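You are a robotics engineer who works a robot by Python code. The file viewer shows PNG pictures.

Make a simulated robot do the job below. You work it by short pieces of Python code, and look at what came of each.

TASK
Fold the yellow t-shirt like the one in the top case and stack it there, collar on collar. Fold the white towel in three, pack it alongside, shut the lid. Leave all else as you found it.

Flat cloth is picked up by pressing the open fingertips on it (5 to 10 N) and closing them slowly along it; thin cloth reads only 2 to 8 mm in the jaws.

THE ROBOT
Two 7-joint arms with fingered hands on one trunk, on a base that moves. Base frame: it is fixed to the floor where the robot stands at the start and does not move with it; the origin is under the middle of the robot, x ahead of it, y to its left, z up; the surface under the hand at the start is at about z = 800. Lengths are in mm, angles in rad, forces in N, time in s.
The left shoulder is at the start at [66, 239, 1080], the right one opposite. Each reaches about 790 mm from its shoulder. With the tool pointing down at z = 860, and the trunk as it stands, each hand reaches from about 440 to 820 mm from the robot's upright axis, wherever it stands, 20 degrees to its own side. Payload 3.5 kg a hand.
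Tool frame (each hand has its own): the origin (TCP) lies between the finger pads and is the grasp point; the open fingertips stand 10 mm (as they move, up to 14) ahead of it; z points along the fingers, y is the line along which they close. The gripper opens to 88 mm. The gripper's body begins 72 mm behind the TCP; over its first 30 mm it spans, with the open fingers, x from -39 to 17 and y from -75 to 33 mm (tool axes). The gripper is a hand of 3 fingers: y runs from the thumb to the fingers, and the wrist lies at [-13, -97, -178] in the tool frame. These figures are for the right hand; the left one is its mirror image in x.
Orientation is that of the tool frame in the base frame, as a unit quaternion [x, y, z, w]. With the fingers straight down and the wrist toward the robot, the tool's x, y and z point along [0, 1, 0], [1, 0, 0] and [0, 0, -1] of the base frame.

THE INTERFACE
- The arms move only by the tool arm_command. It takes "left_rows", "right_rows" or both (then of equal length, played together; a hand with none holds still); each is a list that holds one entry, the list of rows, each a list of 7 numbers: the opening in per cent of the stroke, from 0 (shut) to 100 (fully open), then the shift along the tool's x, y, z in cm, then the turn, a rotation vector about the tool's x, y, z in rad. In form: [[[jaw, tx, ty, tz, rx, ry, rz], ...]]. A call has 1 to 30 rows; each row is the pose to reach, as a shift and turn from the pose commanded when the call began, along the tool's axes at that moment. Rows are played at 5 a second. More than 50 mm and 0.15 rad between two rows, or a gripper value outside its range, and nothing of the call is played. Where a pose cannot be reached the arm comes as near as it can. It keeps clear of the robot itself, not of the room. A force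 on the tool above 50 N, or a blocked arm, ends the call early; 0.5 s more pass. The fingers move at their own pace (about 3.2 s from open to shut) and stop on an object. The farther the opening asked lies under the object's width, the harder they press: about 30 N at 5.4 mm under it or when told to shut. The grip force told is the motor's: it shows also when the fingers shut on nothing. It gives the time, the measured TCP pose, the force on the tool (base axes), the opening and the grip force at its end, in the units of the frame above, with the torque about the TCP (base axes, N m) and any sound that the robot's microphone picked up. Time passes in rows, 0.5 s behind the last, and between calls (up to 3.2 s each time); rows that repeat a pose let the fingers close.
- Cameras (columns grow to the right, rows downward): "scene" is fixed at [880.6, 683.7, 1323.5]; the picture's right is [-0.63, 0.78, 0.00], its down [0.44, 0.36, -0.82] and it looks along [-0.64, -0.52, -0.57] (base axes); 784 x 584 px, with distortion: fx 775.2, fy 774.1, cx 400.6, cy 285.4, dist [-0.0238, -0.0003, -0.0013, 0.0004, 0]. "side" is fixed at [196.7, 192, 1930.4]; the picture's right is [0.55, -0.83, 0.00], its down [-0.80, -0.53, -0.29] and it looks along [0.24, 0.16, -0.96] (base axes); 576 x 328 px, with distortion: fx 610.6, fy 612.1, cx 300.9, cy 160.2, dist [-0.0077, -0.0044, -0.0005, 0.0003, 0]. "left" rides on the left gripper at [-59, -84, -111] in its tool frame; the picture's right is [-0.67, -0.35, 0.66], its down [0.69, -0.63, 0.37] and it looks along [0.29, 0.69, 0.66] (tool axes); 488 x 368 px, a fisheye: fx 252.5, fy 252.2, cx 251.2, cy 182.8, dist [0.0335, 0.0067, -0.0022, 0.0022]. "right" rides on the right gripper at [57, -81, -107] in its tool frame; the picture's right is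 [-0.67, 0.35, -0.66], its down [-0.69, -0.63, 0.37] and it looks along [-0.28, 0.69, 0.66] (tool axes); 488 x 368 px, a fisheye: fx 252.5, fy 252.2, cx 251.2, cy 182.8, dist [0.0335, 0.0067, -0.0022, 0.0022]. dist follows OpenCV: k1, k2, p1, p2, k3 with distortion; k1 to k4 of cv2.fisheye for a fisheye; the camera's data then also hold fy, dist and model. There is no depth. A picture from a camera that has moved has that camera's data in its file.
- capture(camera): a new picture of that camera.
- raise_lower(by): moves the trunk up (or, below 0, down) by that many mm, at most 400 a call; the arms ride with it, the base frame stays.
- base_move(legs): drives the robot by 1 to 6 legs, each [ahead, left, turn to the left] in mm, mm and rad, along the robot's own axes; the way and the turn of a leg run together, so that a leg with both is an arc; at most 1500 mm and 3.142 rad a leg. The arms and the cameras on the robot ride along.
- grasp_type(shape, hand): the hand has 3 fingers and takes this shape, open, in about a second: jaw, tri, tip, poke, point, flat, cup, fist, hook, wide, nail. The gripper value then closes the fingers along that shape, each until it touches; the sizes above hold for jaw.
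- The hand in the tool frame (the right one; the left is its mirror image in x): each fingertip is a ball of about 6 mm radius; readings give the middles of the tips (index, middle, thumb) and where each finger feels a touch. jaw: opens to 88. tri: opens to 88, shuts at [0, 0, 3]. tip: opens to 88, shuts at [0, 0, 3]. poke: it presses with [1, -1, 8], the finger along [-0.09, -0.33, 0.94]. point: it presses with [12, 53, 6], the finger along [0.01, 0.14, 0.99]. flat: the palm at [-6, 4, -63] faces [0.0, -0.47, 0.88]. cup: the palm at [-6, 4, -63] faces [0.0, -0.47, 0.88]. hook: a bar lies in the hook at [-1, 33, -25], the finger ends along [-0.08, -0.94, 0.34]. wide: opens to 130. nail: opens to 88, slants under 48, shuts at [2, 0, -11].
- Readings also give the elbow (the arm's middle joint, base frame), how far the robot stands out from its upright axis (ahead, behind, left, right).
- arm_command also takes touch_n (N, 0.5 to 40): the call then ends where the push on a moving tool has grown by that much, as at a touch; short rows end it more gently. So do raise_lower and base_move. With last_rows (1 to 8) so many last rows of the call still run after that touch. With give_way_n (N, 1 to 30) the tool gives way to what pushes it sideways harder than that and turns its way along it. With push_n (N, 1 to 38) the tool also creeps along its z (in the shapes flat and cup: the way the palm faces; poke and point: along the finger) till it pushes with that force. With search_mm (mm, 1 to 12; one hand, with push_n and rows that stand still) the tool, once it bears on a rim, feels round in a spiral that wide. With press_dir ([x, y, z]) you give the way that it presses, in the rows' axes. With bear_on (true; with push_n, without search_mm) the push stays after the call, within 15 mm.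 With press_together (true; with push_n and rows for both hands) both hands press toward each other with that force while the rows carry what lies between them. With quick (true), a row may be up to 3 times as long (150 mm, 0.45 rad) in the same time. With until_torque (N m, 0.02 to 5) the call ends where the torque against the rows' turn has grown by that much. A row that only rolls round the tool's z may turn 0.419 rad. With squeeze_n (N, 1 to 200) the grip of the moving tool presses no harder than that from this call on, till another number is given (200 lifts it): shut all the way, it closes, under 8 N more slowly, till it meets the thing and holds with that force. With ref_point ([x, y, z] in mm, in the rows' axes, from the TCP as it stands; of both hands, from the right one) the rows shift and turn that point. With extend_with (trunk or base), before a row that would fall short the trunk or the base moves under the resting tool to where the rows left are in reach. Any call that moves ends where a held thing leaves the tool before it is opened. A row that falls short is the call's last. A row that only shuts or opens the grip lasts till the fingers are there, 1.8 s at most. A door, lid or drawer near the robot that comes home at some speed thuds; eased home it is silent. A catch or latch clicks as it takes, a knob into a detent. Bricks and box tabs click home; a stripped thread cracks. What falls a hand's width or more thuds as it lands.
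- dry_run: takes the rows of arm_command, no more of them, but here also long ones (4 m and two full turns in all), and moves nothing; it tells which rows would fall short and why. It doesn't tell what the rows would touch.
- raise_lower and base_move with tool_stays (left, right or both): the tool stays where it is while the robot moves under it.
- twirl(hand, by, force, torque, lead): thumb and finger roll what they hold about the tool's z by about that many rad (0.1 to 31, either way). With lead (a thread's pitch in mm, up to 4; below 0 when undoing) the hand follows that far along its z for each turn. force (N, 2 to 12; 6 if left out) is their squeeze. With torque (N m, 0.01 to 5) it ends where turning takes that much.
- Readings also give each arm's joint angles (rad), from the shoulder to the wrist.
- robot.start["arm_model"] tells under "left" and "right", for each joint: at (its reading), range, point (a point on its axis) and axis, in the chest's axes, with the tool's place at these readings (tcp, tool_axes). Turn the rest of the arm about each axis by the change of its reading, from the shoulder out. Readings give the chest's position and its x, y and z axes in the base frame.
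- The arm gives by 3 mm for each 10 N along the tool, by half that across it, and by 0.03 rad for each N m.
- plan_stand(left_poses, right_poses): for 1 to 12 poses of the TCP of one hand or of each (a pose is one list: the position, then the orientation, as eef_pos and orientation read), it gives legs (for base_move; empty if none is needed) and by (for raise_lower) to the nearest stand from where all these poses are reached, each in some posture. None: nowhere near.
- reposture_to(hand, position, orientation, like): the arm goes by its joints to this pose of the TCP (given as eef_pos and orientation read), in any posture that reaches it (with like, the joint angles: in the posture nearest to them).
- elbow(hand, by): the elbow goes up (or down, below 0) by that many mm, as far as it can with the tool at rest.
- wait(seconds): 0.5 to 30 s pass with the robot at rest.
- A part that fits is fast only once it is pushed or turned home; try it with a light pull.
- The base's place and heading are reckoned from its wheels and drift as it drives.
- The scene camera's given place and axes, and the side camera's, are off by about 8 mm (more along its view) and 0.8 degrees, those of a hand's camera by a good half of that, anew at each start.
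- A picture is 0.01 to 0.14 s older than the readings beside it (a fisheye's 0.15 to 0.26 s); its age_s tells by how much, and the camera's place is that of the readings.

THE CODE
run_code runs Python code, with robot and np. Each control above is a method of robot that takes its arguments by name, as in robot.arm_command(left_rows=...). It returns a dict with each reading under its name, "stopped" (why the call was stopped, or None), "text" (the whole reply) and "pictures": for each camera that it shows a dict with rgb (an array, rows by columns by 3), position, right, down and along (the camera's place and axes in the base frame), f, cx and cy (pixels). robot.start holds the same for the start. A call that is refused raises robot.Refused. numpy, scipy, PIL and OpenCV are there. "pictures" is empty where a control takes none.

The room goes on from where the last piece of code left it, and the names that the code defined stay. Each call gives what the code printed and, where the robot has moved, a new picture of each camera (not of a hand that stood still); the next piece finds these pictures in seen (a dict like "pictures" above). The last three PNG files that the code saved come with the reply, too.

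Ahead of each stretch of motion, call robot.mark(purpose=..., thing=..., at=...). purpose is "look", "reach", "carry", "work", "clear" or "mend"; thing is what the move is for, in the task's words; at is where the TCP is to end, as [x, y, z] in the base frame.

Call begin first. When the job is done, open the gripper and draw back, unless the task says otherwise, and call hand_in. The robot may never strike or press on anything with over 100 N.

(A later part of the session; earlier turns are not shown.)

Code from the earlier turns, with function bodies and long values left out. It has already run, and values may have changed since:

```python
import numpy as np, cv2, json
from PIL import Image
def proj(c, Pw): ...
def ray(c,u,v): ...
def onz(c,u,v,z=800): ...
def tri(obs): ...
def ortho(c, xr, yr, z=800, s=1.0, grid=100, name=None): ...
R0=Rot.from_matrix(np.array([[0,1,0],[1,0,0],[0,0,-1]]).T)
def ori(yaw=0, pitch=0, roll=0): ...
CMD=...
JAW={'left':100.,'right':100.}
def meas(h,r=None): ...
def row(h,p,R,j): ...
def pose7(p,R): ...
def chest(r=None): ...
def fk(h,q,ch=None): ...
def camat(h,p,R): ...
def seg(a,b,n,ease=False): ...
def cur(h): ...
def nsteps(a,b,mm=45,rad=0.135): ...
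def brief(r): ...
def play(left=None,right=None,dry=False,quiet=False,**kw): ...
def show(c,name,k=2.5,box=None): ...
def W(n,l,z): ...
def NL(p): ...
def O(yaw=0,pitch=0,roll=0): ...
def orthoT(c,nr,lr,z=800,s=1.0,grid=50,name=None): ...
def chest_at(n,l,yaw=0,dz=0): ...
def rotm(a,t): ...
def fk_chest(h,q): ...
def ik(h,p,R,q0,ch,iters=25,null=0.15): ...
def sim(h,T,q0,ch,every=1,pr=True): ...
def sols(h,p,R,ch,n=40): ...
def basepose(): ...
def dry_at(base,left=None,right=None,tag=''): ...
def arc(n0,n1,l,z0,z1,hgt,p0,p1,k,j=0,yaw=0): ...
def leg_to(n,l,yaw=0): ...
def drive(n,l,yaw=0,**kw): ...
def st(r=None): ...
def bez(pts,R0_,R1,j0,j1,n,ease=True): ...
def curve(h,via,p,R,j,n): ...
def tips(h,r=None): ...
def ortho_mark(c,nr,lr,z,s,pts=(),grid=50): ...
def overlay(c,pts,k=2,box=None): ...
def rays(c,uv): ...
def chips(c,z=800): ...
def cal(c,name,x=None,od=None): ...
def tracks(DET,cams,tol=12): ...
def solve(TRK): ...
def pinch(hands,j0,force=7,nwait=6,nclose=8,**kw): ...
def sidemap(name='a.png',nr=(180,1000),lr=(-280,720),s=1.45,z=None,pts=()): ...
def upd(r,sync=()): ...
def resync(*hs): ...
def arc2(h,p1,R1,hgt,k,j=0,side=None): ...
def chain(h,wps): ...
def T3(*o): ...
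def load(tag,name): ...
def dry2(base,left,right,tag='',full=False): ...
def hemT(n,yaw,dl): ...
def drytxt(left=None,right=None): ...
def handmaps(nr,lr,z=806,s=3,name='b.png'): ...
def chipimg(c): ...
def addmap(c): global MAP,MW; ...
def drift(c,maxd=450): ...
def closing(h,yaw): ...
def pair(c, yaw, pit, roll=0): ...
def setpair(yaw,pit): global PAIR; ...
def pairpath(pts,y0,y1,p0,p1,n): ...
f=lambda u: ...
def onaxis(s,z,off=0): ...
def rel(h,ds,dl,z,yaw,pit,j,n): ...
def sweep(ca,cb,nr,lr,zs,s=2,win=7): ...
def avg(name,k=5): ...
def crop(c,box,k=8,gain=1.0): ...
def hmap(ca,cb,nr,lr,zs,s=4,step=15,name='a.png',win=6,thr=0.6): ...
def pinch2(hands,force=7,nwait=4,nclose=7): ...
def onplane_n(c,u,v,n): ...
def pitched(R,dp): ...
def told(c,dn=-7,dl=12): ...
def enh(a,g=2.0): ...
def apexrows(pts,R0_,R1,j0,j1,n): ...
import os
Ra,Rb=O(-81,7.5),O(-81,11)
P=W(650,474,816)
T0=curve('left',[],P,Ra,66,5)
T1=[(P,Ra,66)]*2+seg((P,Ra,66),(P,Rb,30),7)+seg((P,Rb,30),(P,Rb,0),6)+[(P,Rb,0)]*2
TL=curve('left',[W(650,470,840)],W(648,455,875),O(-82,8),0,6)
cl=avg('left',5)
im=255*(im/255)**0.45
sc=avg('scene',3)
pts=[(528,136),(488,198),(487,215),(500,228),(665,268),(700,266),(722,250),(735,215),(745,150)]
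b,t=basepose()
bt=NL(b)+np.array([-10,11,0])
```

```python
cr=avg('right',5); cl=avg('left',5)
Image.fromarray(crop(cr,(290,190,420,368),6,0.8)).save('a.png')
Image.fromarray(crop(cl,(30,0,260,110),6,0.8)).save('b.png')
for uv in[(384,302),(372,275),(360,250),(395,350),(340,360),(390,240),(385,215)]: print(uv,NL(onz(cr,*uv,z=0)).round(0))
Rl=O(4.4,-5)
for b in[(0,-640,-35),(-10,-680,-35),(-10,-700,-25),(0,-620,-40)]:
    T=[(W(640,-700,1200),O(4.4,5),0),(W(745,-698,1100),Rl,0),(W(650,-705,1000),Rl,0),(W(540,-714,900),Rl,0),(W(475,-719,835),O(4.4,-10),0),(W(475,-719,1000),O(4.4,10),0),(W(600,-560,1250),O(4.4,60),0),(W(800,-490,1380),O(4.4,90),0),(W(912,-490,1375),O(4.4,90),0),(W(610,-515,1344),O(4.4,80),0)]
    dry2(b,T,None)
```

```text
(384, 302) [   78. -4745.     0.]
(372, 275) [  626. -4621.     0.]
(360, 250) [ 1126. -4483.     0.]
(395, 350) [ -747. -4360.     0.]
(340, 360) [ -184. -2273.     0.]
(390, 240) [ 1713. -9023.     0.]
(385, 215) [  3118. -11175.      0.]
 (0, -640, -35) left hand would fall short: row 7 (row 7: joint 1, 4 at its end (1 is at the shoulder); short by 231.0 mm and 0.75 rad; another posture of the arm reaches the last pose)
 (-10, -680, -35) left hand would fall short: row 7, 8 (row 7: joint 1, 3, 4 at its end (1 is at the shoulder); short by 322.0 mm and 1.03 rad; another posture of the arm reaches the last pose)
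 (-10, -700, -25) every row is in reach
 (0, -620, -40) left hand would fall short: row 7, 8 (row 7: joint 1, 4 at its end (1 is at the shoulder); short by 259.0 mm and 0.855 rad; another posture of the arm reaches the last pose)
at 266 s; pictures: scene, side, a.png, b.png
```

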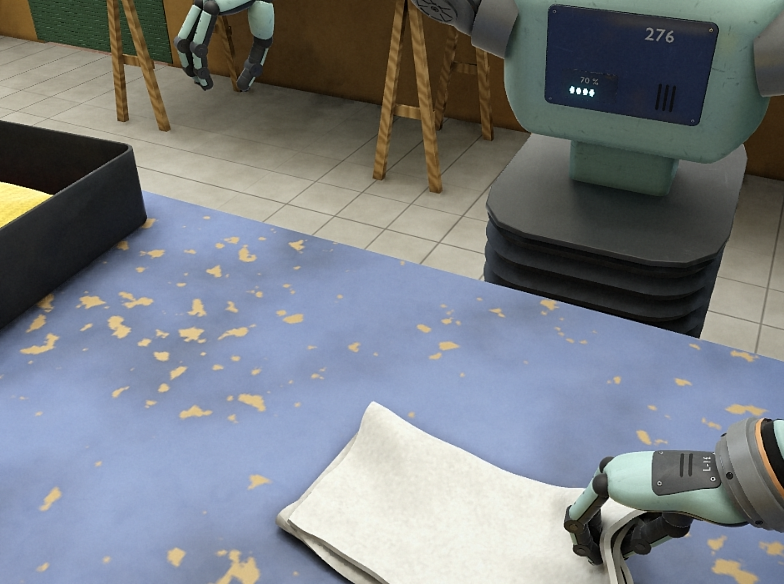

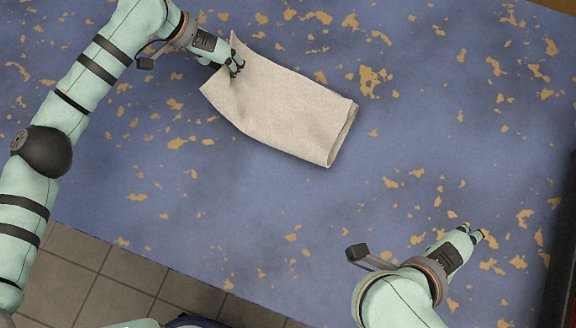

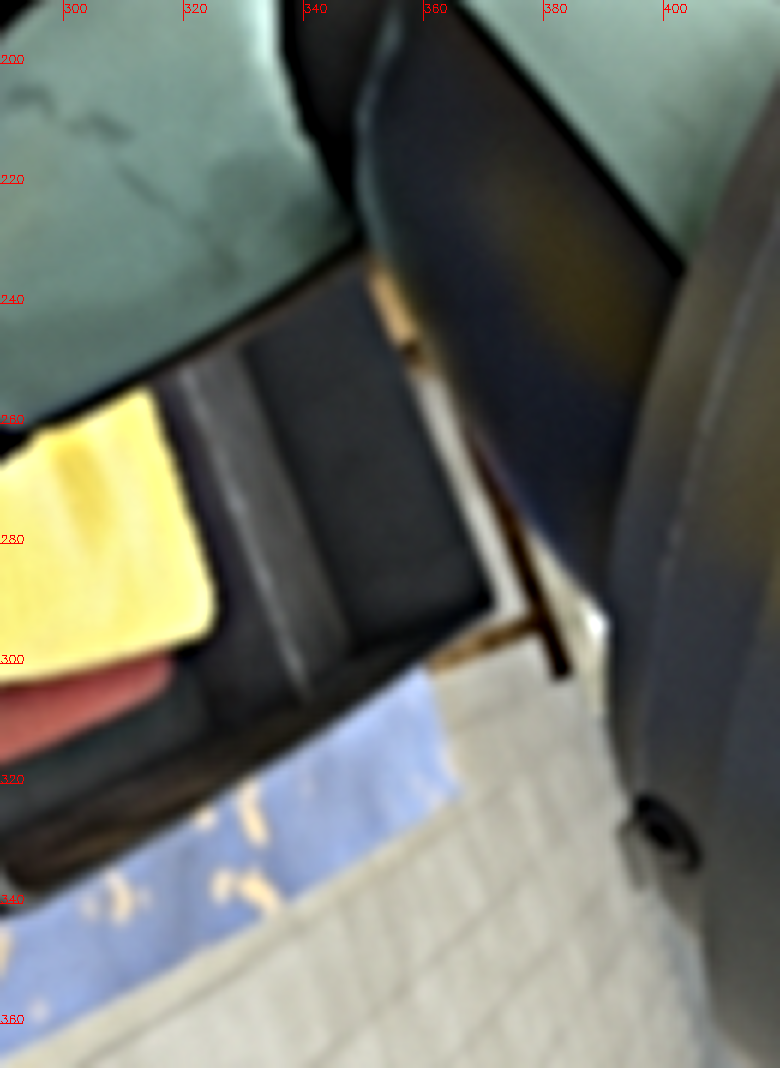

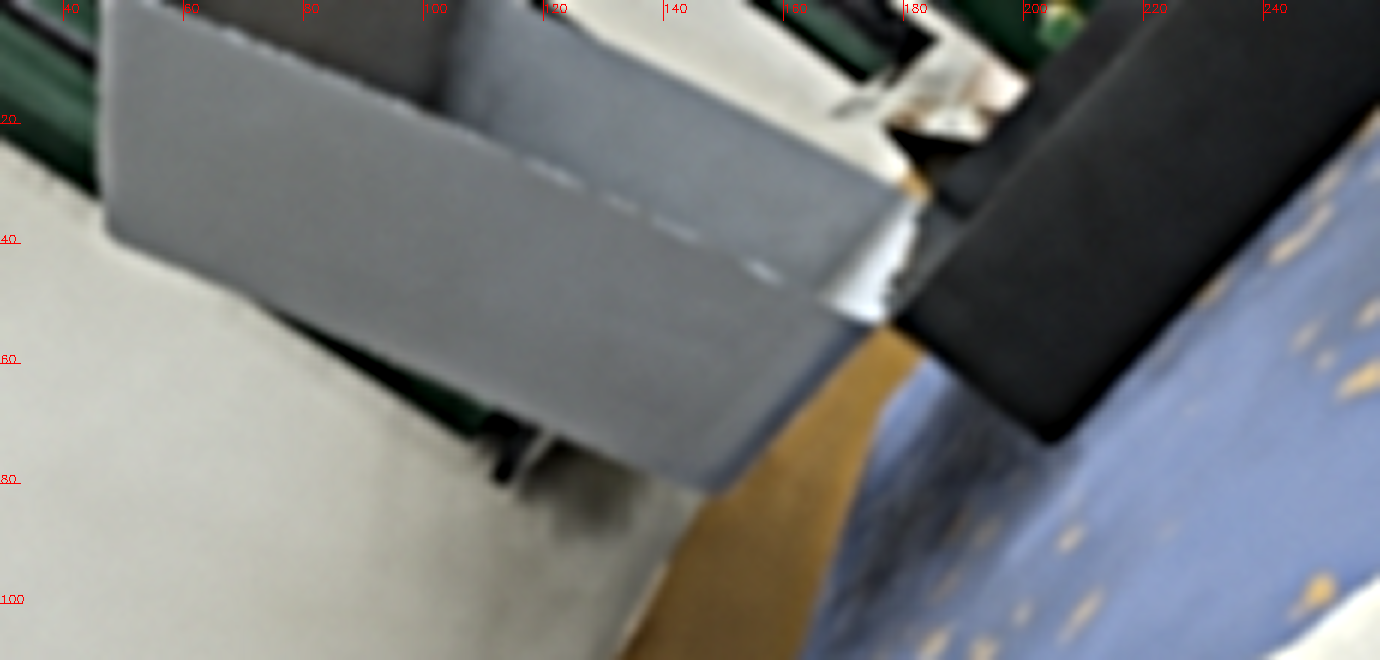

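```python
A=bez([CMD['left'][0],W(645,425,960),W(625,440,1100),W(600,490,1160)],CMD['left'][1],O(-62,3),0,0,12)
B=bez([A[-1][0],W(575,545,1205),W(556,629,1205)],A[-1][1],O(32,0),0,0,16)
# one smooth path: re-time as a single curve
P=bez([CMD['left'][0],W(648,415,990),W(615,430,1205),W(556,629,1205)],R0,R0,0,0,28)
TL=[]
for i,(p,_,_) in enumerate(P):
    u=np.clip((i+1-6)/22,0,1); u=0.6*u+0.4*(0.5-0.5*np.cos(np.pi*u)); TL.append((p,O(-82+114*u,8-8*(i+1)/28),0))
print([(int(p[2]),int(-82+114*np.clip((i+1-6)/22,0,1))) for i,(p,_,_) in enumerate(P)][::3])
t=drytxt(TL,None); print(t)
if 'short' not in t:
    robot.mark(purpose='carry',thing='white towel',at=list(map(float,TL[-1][0])))
    r=play(TL,None,quiet=True); st()
    sc=avg('scene',3); show(sc,'c.png',1.5)
```

```text
[(883, -82), (917, -82), (962, -76), (1017, -61), (1076, -45), (1131, -30), (1171, -14), (1194, 0), (1203, 16), (1205, 32)]
every row is in reach
t 272.5 stopped None
  left NL [ 556.1  627.1 1201. ] cmd [ 556.  629. 1205.] F [0.1, 0.7, -1.6] open 6.0 grip 29.6 q [2.2, 1.26, -1.28, 1.44, 2.19, -2.27, 1.92] elb [ 266.  741. 1243.]
  right NL [4.313e+02 2.000e-01 1.066e+03] cmd [ 430.    0. 1070.] F [-1.8, -2.0, -0.8] open 28.0 grip 0.1 q [2.62, 1.73, -2.01, 2.43, -2.6, 1.95, -2.06] elb [ 148. -171. 1229.]
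at 274 s; pictures: scene, left, side, c.png
```

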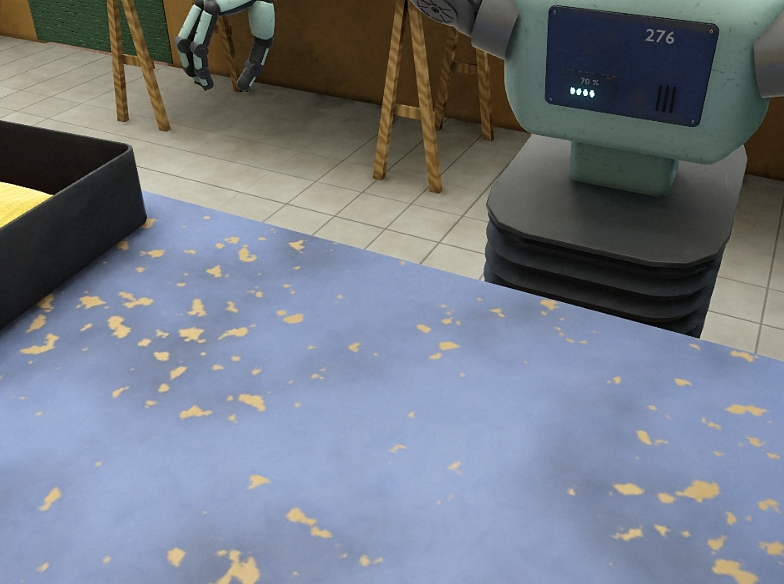

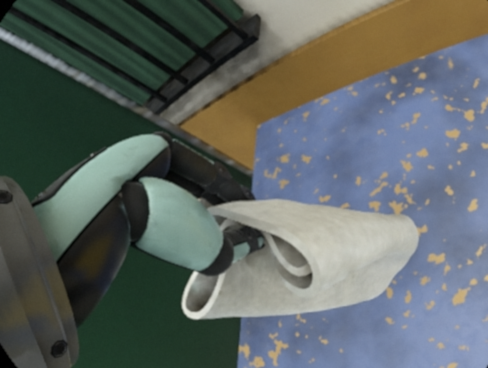

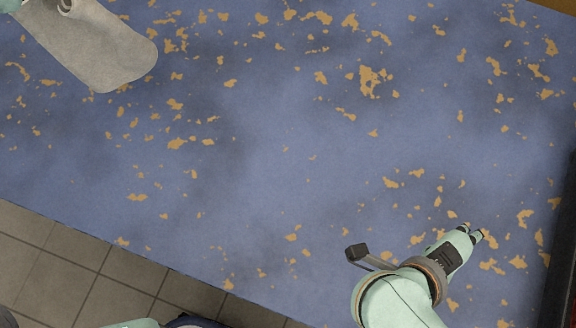

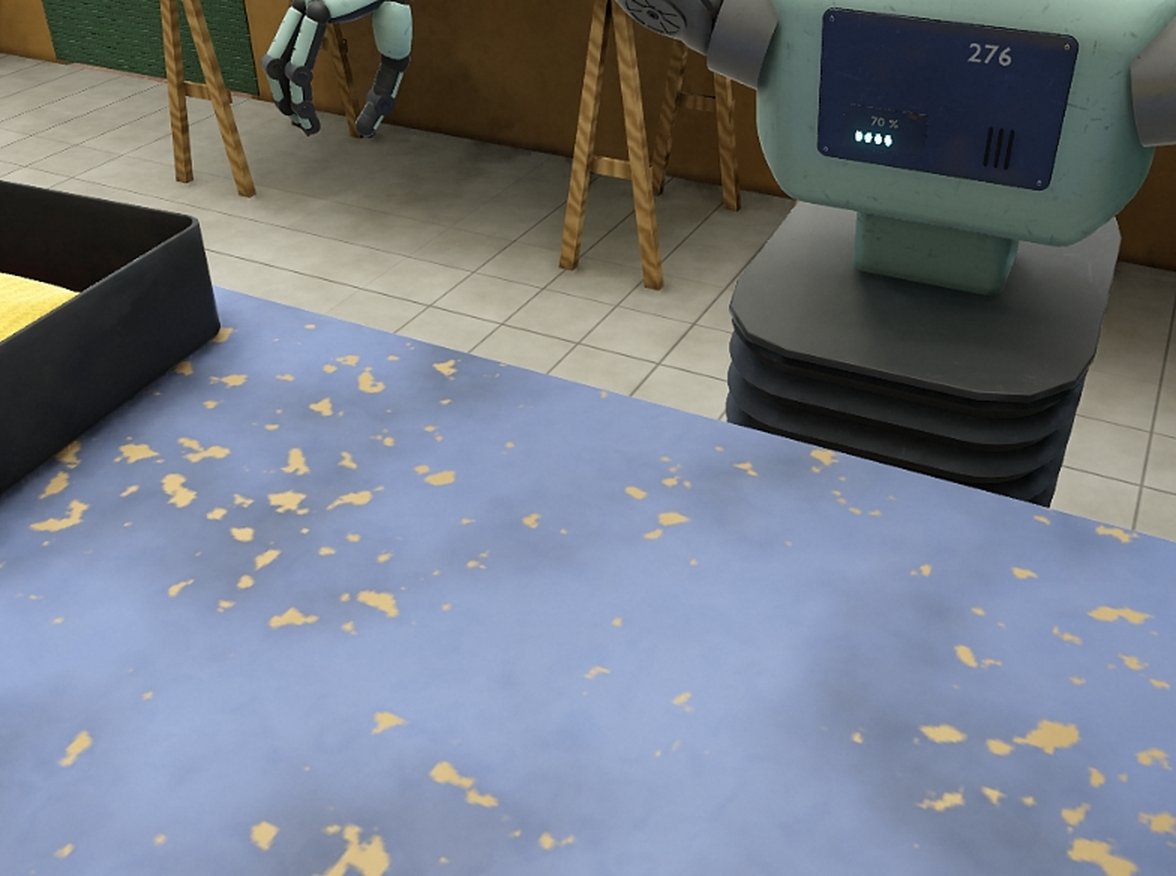

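```python
cl=avg('left',6); cs=avg('side',6)
Image.fromarray(crop(cl,(170,170,440,340),5,1.0)).save('a.png')
Image.fromarray(crop(cs,(0,0,180,110),7,1.0)).save('b.png')
for uv in[(157,55),(100,92),(130,82),(150,40)]: print(uv,[NL(onz(cs,*uv,z=z)).round(0)[:2].tolist() for z in(930,960)])
for uv in[(418,235),(380,293),(400,272),(405,217)]: print(uv,[NL(onz(cl,*uv,z=z)).round(0)[:2].tolist() for z in(930,960)])
```

```text
(157, 55) [[596.0, 576.0], [585.0, 563.0]]
(100, 92) [[493.0, 639.0], [486.0, 624.0]]
(130, 82) [[530.0, 598.0], [521.0, 584.0]]
(150, 40) [[618.0, 600.0], [606.0, 587.0]]
(418, 235) [[596.0, 562.0], [590.0, 560.0]]
(380, 293) [[521.0, 625.0], [521.0, 617.0]]
(400, 272) [[548.0, 594.0], [546.0, 589.0]]
(405, 217) [[626.0, 577.0], [618.0, 574.0]]
at 274 s; pictures: a.png, b.png
```

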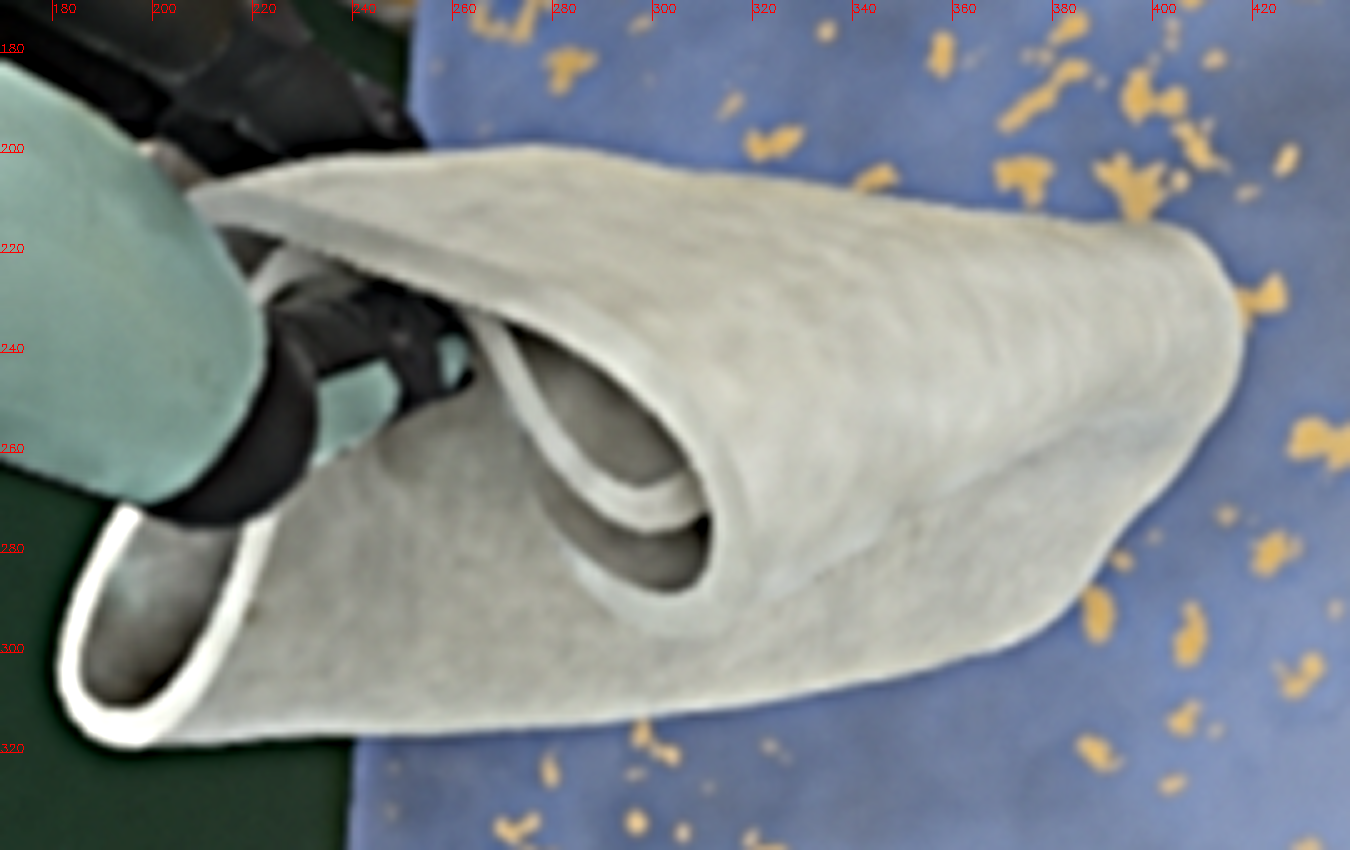

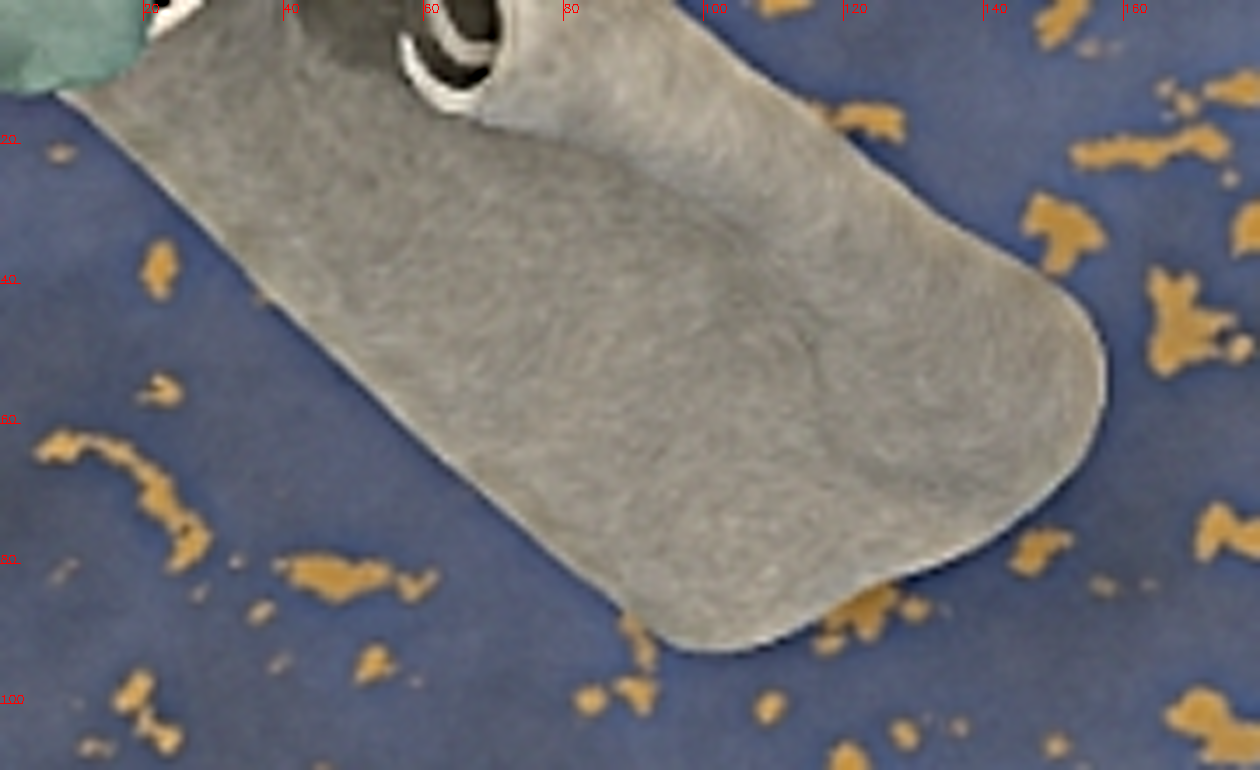

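```python
robot.mark(purpose='carry',thing='white towel',at=list(map(float,W(650,-700,1205))))
r=drive(-62,-90,0); st()
sc=avg('scene',4); cs=avg('side',4); cr=avg('right',3); cl=avg('left',3)
show(sc,'a.png',3,(150,0,600,330)); show(cs,'b.png',4,(150,20,450,300))
print(drift(cl,700),drift(cr,700))
```

```text
base [-64. -92.   0.] -0.3 stopped None
t 277.3 stopped None
  left NL [ 515.1  210.5 1201.5] cmd [ 517.9  211.1 1205. ] F [-0.5, 0.8, -2.1] open 6.0 grip 30.3 q [2.2, 1.26, -1.28, 1.43, 2.18, -2.27, 1.92] elb [ 225.  327. 1243.]
  right NL [ 386.4 -415.7 1065.7] cmd [ 386.3 -416.8 1070. ] F [1.1, -0.4, 0.6] open 28.0 grip 0.1 q [2.62, 1.73, -2.02, 2.43, -2.6, 1.95, -2.06] elb [ 102. -585. 1229.]
{'score': 0.78, 'true_minus_told_n': np.float64(-8.0), 'l': np.float64(14.0), 'npx': 55503} {'score': 0.78, 'true_minus_told_n': np.float64(-0.0), 'l': np.float64(18.0), 'npx': 4421}
at 282 s; pictures: scene, right, left, side, a.png, b.png
```

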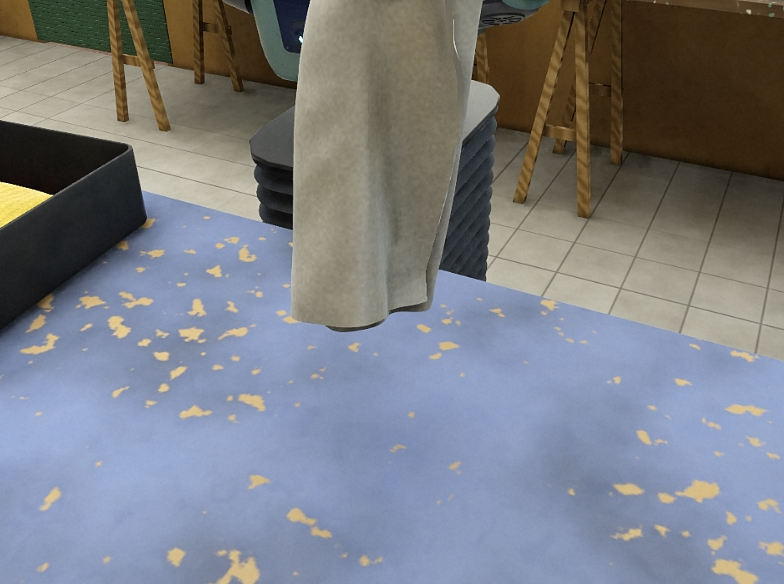

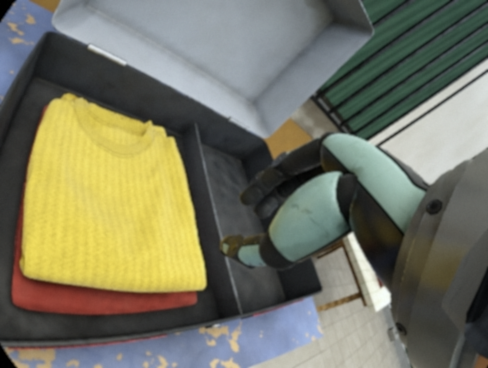

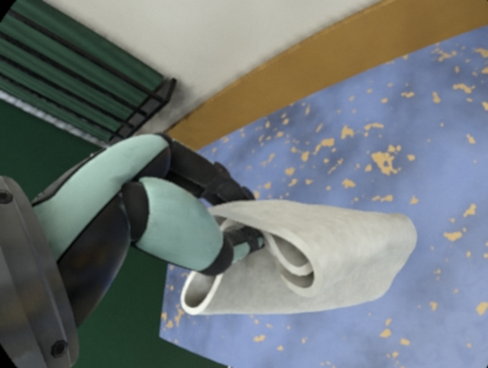

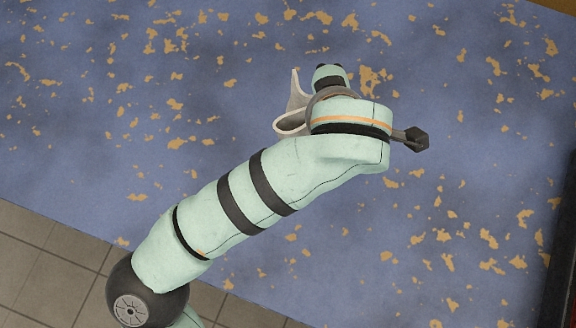

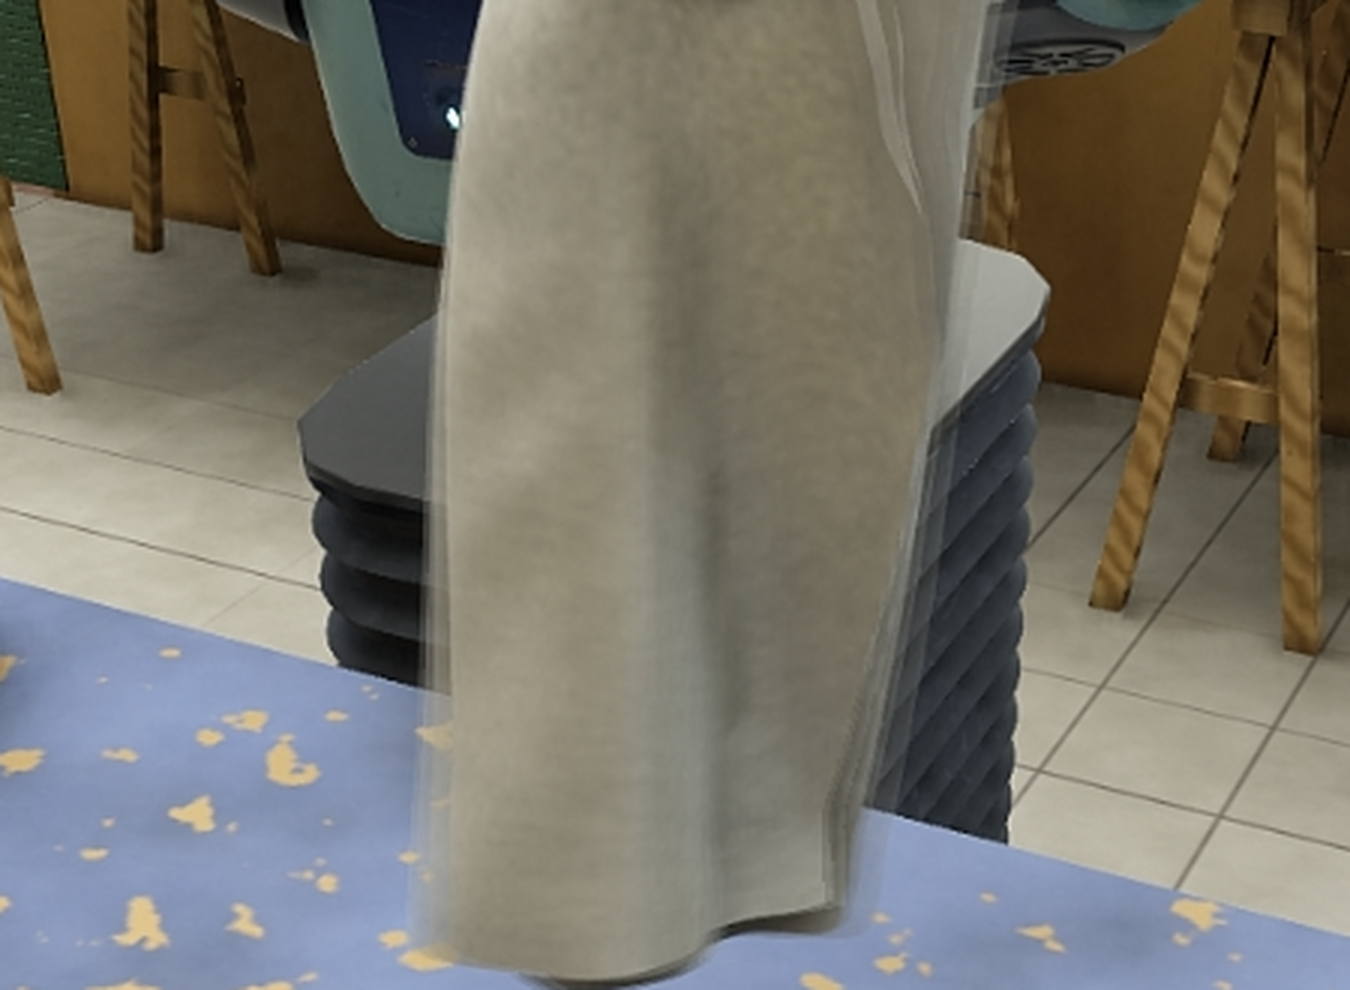

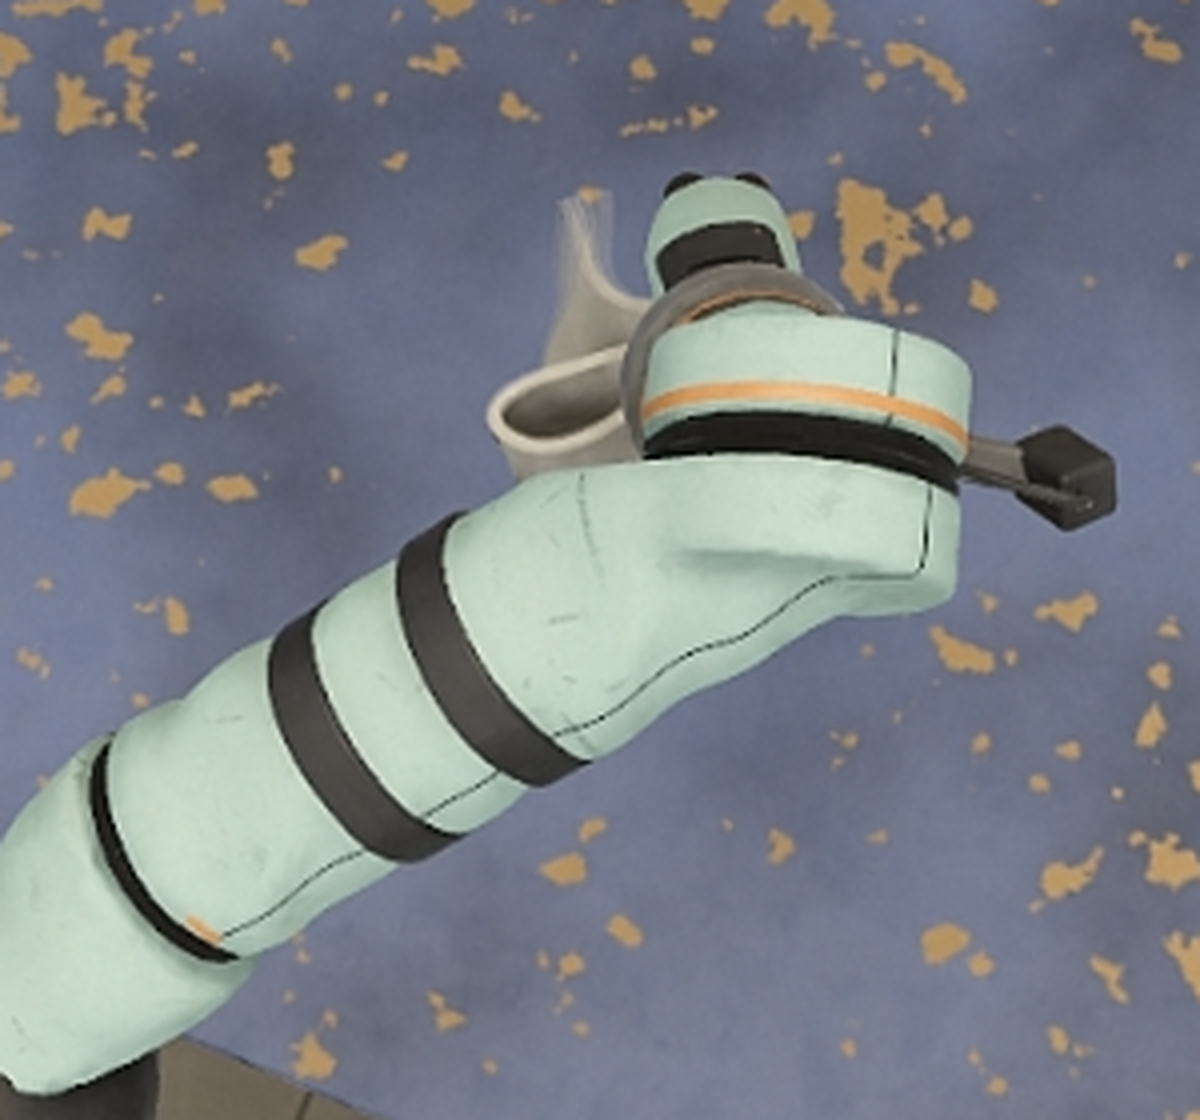

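```python
CRa=avg('right',6); SCa=sc
show(CRa,'a.png',3)
print(NL(CRa['position']).round(0))
Image.fromarray(np.hstack([ortho_mark(CRa,(280,860),(-880,-180),815,1.4,()),ortho_mark(CRa,(280,860),(-880,-180),835,1.4,())])).save('b.png')
print(sorted(os.listdir('pics'))[:200])
for k in['c0r','cA','cB','cr2','CL8','CR8','CL9','CR9','CL10','CR10','CL11','CR11','c64','c1','c1c']: print(k,NL(globals()[k]['position']).round(0))
```

```text
[ 322. -296. 1155.]
['000_left.json', '000_left.png', '000_right.json', '000_right.png', '000_scene.json', '000_scene.png', '000_side.json', '000_side.png', '001_left.json', '001_left.png', '001_right.json', '001_right.png', '001_scene.json', '001_scene.png', '001_side.json', '001_side.png', '012_left.json', '012_left.png', '012_right.json', '012_right.png', '012_scene.json', '012_scene.png', '012_side.json', '012_side.png', '018_left.json', '018_left.png', '018_right.json', '018_right.png', '018_scene.json', '018_scene.png', '018_side.json', '018_side.png', '021_left.json', '021_left.png', '021_right.json', '021_right.png', '021_scene.json', '021_scene.png', '021_side.json', '021_side.png', '022_right.json', '022_right.png', '023_right.json', '023_right.png', '024_right.json', '024_right.png', '025_right.json', '025_right.png', '035_left.json', '035_left.png', '035_right.json', '035_right.png', '035_scene.json', '035_scene.png', '035_side.json', '035_side.png', '040_left.json', '040_left.png', '040_right.json', '040_right.png', '040_scene.json', '040_scene.png', '040_side.json', '040_side.png', '053_left.json', '053_left.png', '053_right.json', '053_right.png', '053_scene.json', '053_scene.png', '053_side.json', '053_side.png', '057_left.json', '057_left.png', '057_right.json', '057_right.png', '057_scene.json', '057_scene.png', '057_side.json',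 '057_side.png', '060_left.json', '060_left.png', '060_right.json', '060_right.png', '060_scene.json', '060_scene.png', '060_side.json', '060_side.png', '063_side.json', '063_side.png', '064_left.json', '064_left.png', '064_right.json', '064_right.png', '064_scene.json', '064_scene.png', '064_side.json', '064_side.png', '067_side.json', '067_side.png', '068_left.json', '068_left.png', '068_right.json', '068_right.png', '068_scene.json', '068_scene.png', '068_side.json', '068_side.png', '071_side.json', '071_side.png', '072_left.json', '072_left.png', '072_right.json', '072_right.png', '072_scene.json', '072_scene.png', '072_side.json', '072_side.png', '075_side.json', '075_side.png', '076_left.json', '076_left.png', '076_right.json', '076_right.png', '076_scene.json', '076_scene.png', '076_side.json', '076_side.png', '089_left.json', '089_left.png', '089_right.json', '089_right.png', '089_scene.json', '089_scene.png', '089_side.json', '089_side.png', '104_left.json', '104_left.png', '104_right.json', '104_right.png', '104_scene.json', '104_scene.png', '104_side.json', '104_side.png', '108_left.json', '108_left.png', '109_right.json', '109_right.png', '110_left.json', '110_left.png', '110_right.json', '110_right.png', '110_scene.json', '110_scene.png', '110_side.json', '110_side.png', '113_side.json', '113_side.png', '114_left.json', '114_left.png', '114_right.json', '114_right.png', '114_scene.json', '114_scene.png', '114_side.json', '114_side.png', '117_side.json', '117_side.png', '118_left.json', '118_left.png', '118_right.json', '118_right.png', '118_scene.json', '118_scene.png', '118_side.json', '118_side.png', '121_side.json', '121_side.png', '122_left.json', '122_left.png', '122_right.json', '122_right.png', '122_scene.json', '122_scene.png', '122_side.json', '122_side.png',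 '131_left.json', '131_left.png', '131_right.json', '131_right.png', '131_scene.json', '131_scene.png', '131_side.json', '131_side.png', '135_left.json', '135_left.png', '135_right.json', '135_right.png', '135_scene.json', '135_scene.png']
c0r [ 325.   50. 1141.]
cA [ 370.  -81. 1004.]
cB [581. -70. 941.]
cr2 [340. -93. 971.]
CL8 [ 595. -346.  992.]
CR8 [ 599. -475. 1006.]
CL9 [ 590. -358. 1057.]
CR9 [ 586. -451. 1062.]
CL10 [ 386. -329. 1138.]
CR10 [ 385. -498. 1145.]
CL11 [ 351.  860. 1139.]
CR11 [ 339.  692. 1145.]
c64 [ 51. 297. 927.]
c1 [ 445. -338. 1211.]
c1c [ 440. -327. 1222.]
at 282 s; pictures: a.png, b.png
```

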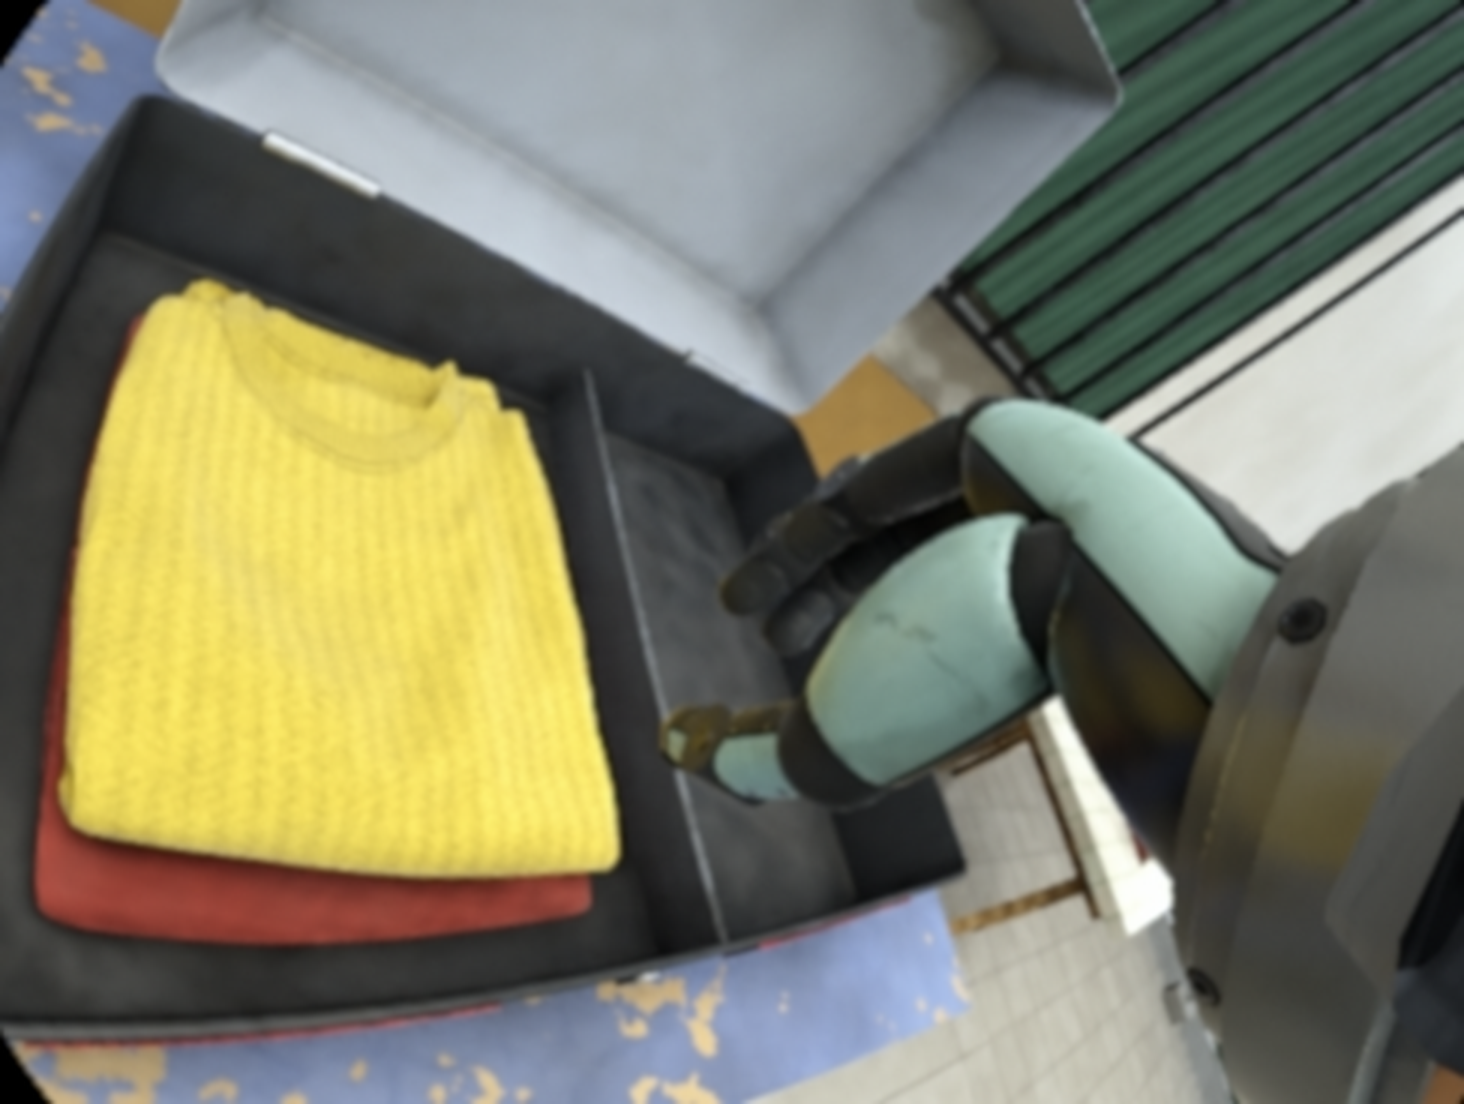

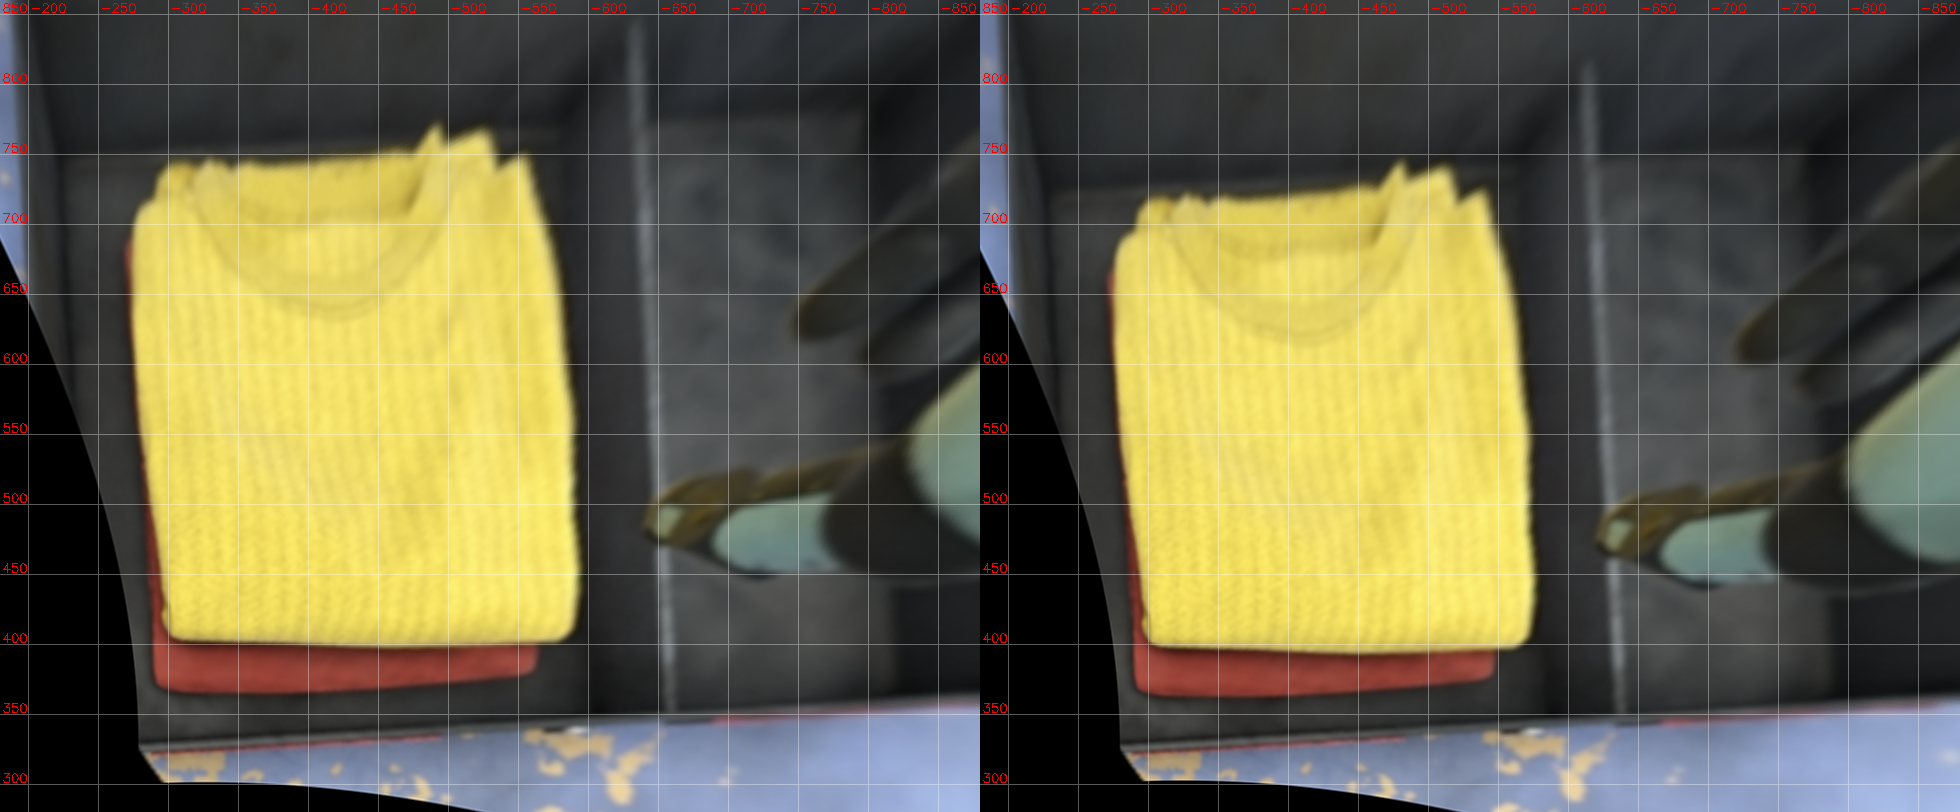

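```python
def shifted(c,dn,dl):
    c=dict(c); c['position']=np.asarray(c['position'])-(W(dn,dl,0)-W(0,0,0)); return c
A_=shifted(SCa,-23-10,321+11); B_=shifted(SCa,-64-6,-92+15)
print(T3((A_,486,204),(B_,250,141)),T3((A_,491,187),(B_,261,126)))
Rl=O(4.4,-5)
T=[(W(660,-712,1200),O(0,0),0),(W(745,-706,1100),O(-10,0),0),(W(700,-708,1040),O(-5,-3),0),(W(650,-712,1000),Rl,0),(W(540,-722,900),Rl,0),(W(480,-727,835),O(4.4,-10),0),(W(480,-727,1000),O(4.4,10),0),(W(680,-600,1250),O(4.4,60),0),(W(800,-510,1380),O(4.4,80),0),(W(905,-505,1375),O(4.4,90),0),(W(610,-530,1344),O(4.4,80),0)]
for b in[(-12,-712,-28),(-12,-700,-32),(-12,-730,-32)]: dry2(b,T,None)
```

```text
(array([ 164., -154.,  828.]), array([1.8, 1.8])) (array([ 121., -164.,  833.]), array([0., 0.]))
 (-12, -712, -28) every row is in reach
 (-12, -700, -32) every row is in reach
 (-12, -730, -32) left hand would fall short: row 7, 8 (row 7: joint 4, 7 at its end (1 is at the shoulder); short by 88.0 mm and 0.192 rad; another posture of the arm reaches the last pose)
at 282 s; pictures: scene, side
```

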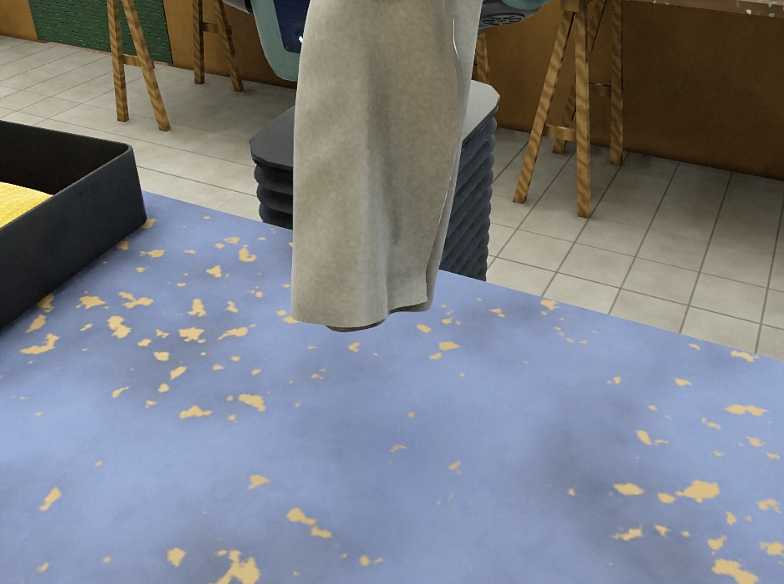

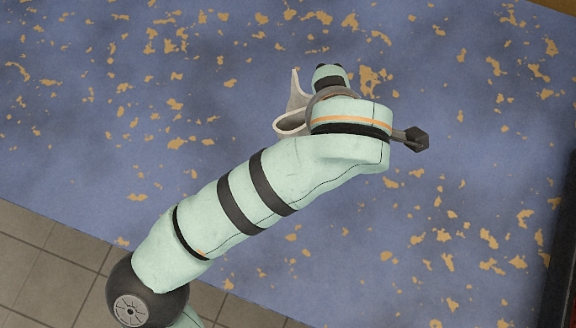

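```python
r=drive(-12,-696,-30); st()
cl=avg('left',5); cr=avg('right',3); show(cl,'a.png',2.8)
Image.fromarray(np.hstack([ortho_mark(cl,(280,900),(-900,-450),807,1.7,()),ortho_mark(cl,(280,900),(-900,-450),908,1.7,())])).save('b.png')
print(drift(cl,700))
```

```text
base [ -14. -685.    0.] -29.7 stopped None
t 285.9 stopped None
  left NL [ 641.5 -712.5 1200.9] cmd [ 641.5 -712.5 1200.9] F [1.1, -1.2, -3.3] open 6.0 grip 29.6 q [2.2, 1.26, -1.28, 1.43, 2.18, -2.27, 1.92] elb [ 446. -468. 1243.]
  right NL [  219.8 -1193.2  1065.5] cmd [  219.8 -1193.2  1065.5] F [0.0, -0.7, -1.0] open 28.0 grip 0.0 q [2.62, 1.73, -2.02, 2.43, -2.6, 1.95, -2.06] elb [ -111. -1200.  1229.]
None
at 290 s; pictures: scene, right, left, side, a.png, b.png
```

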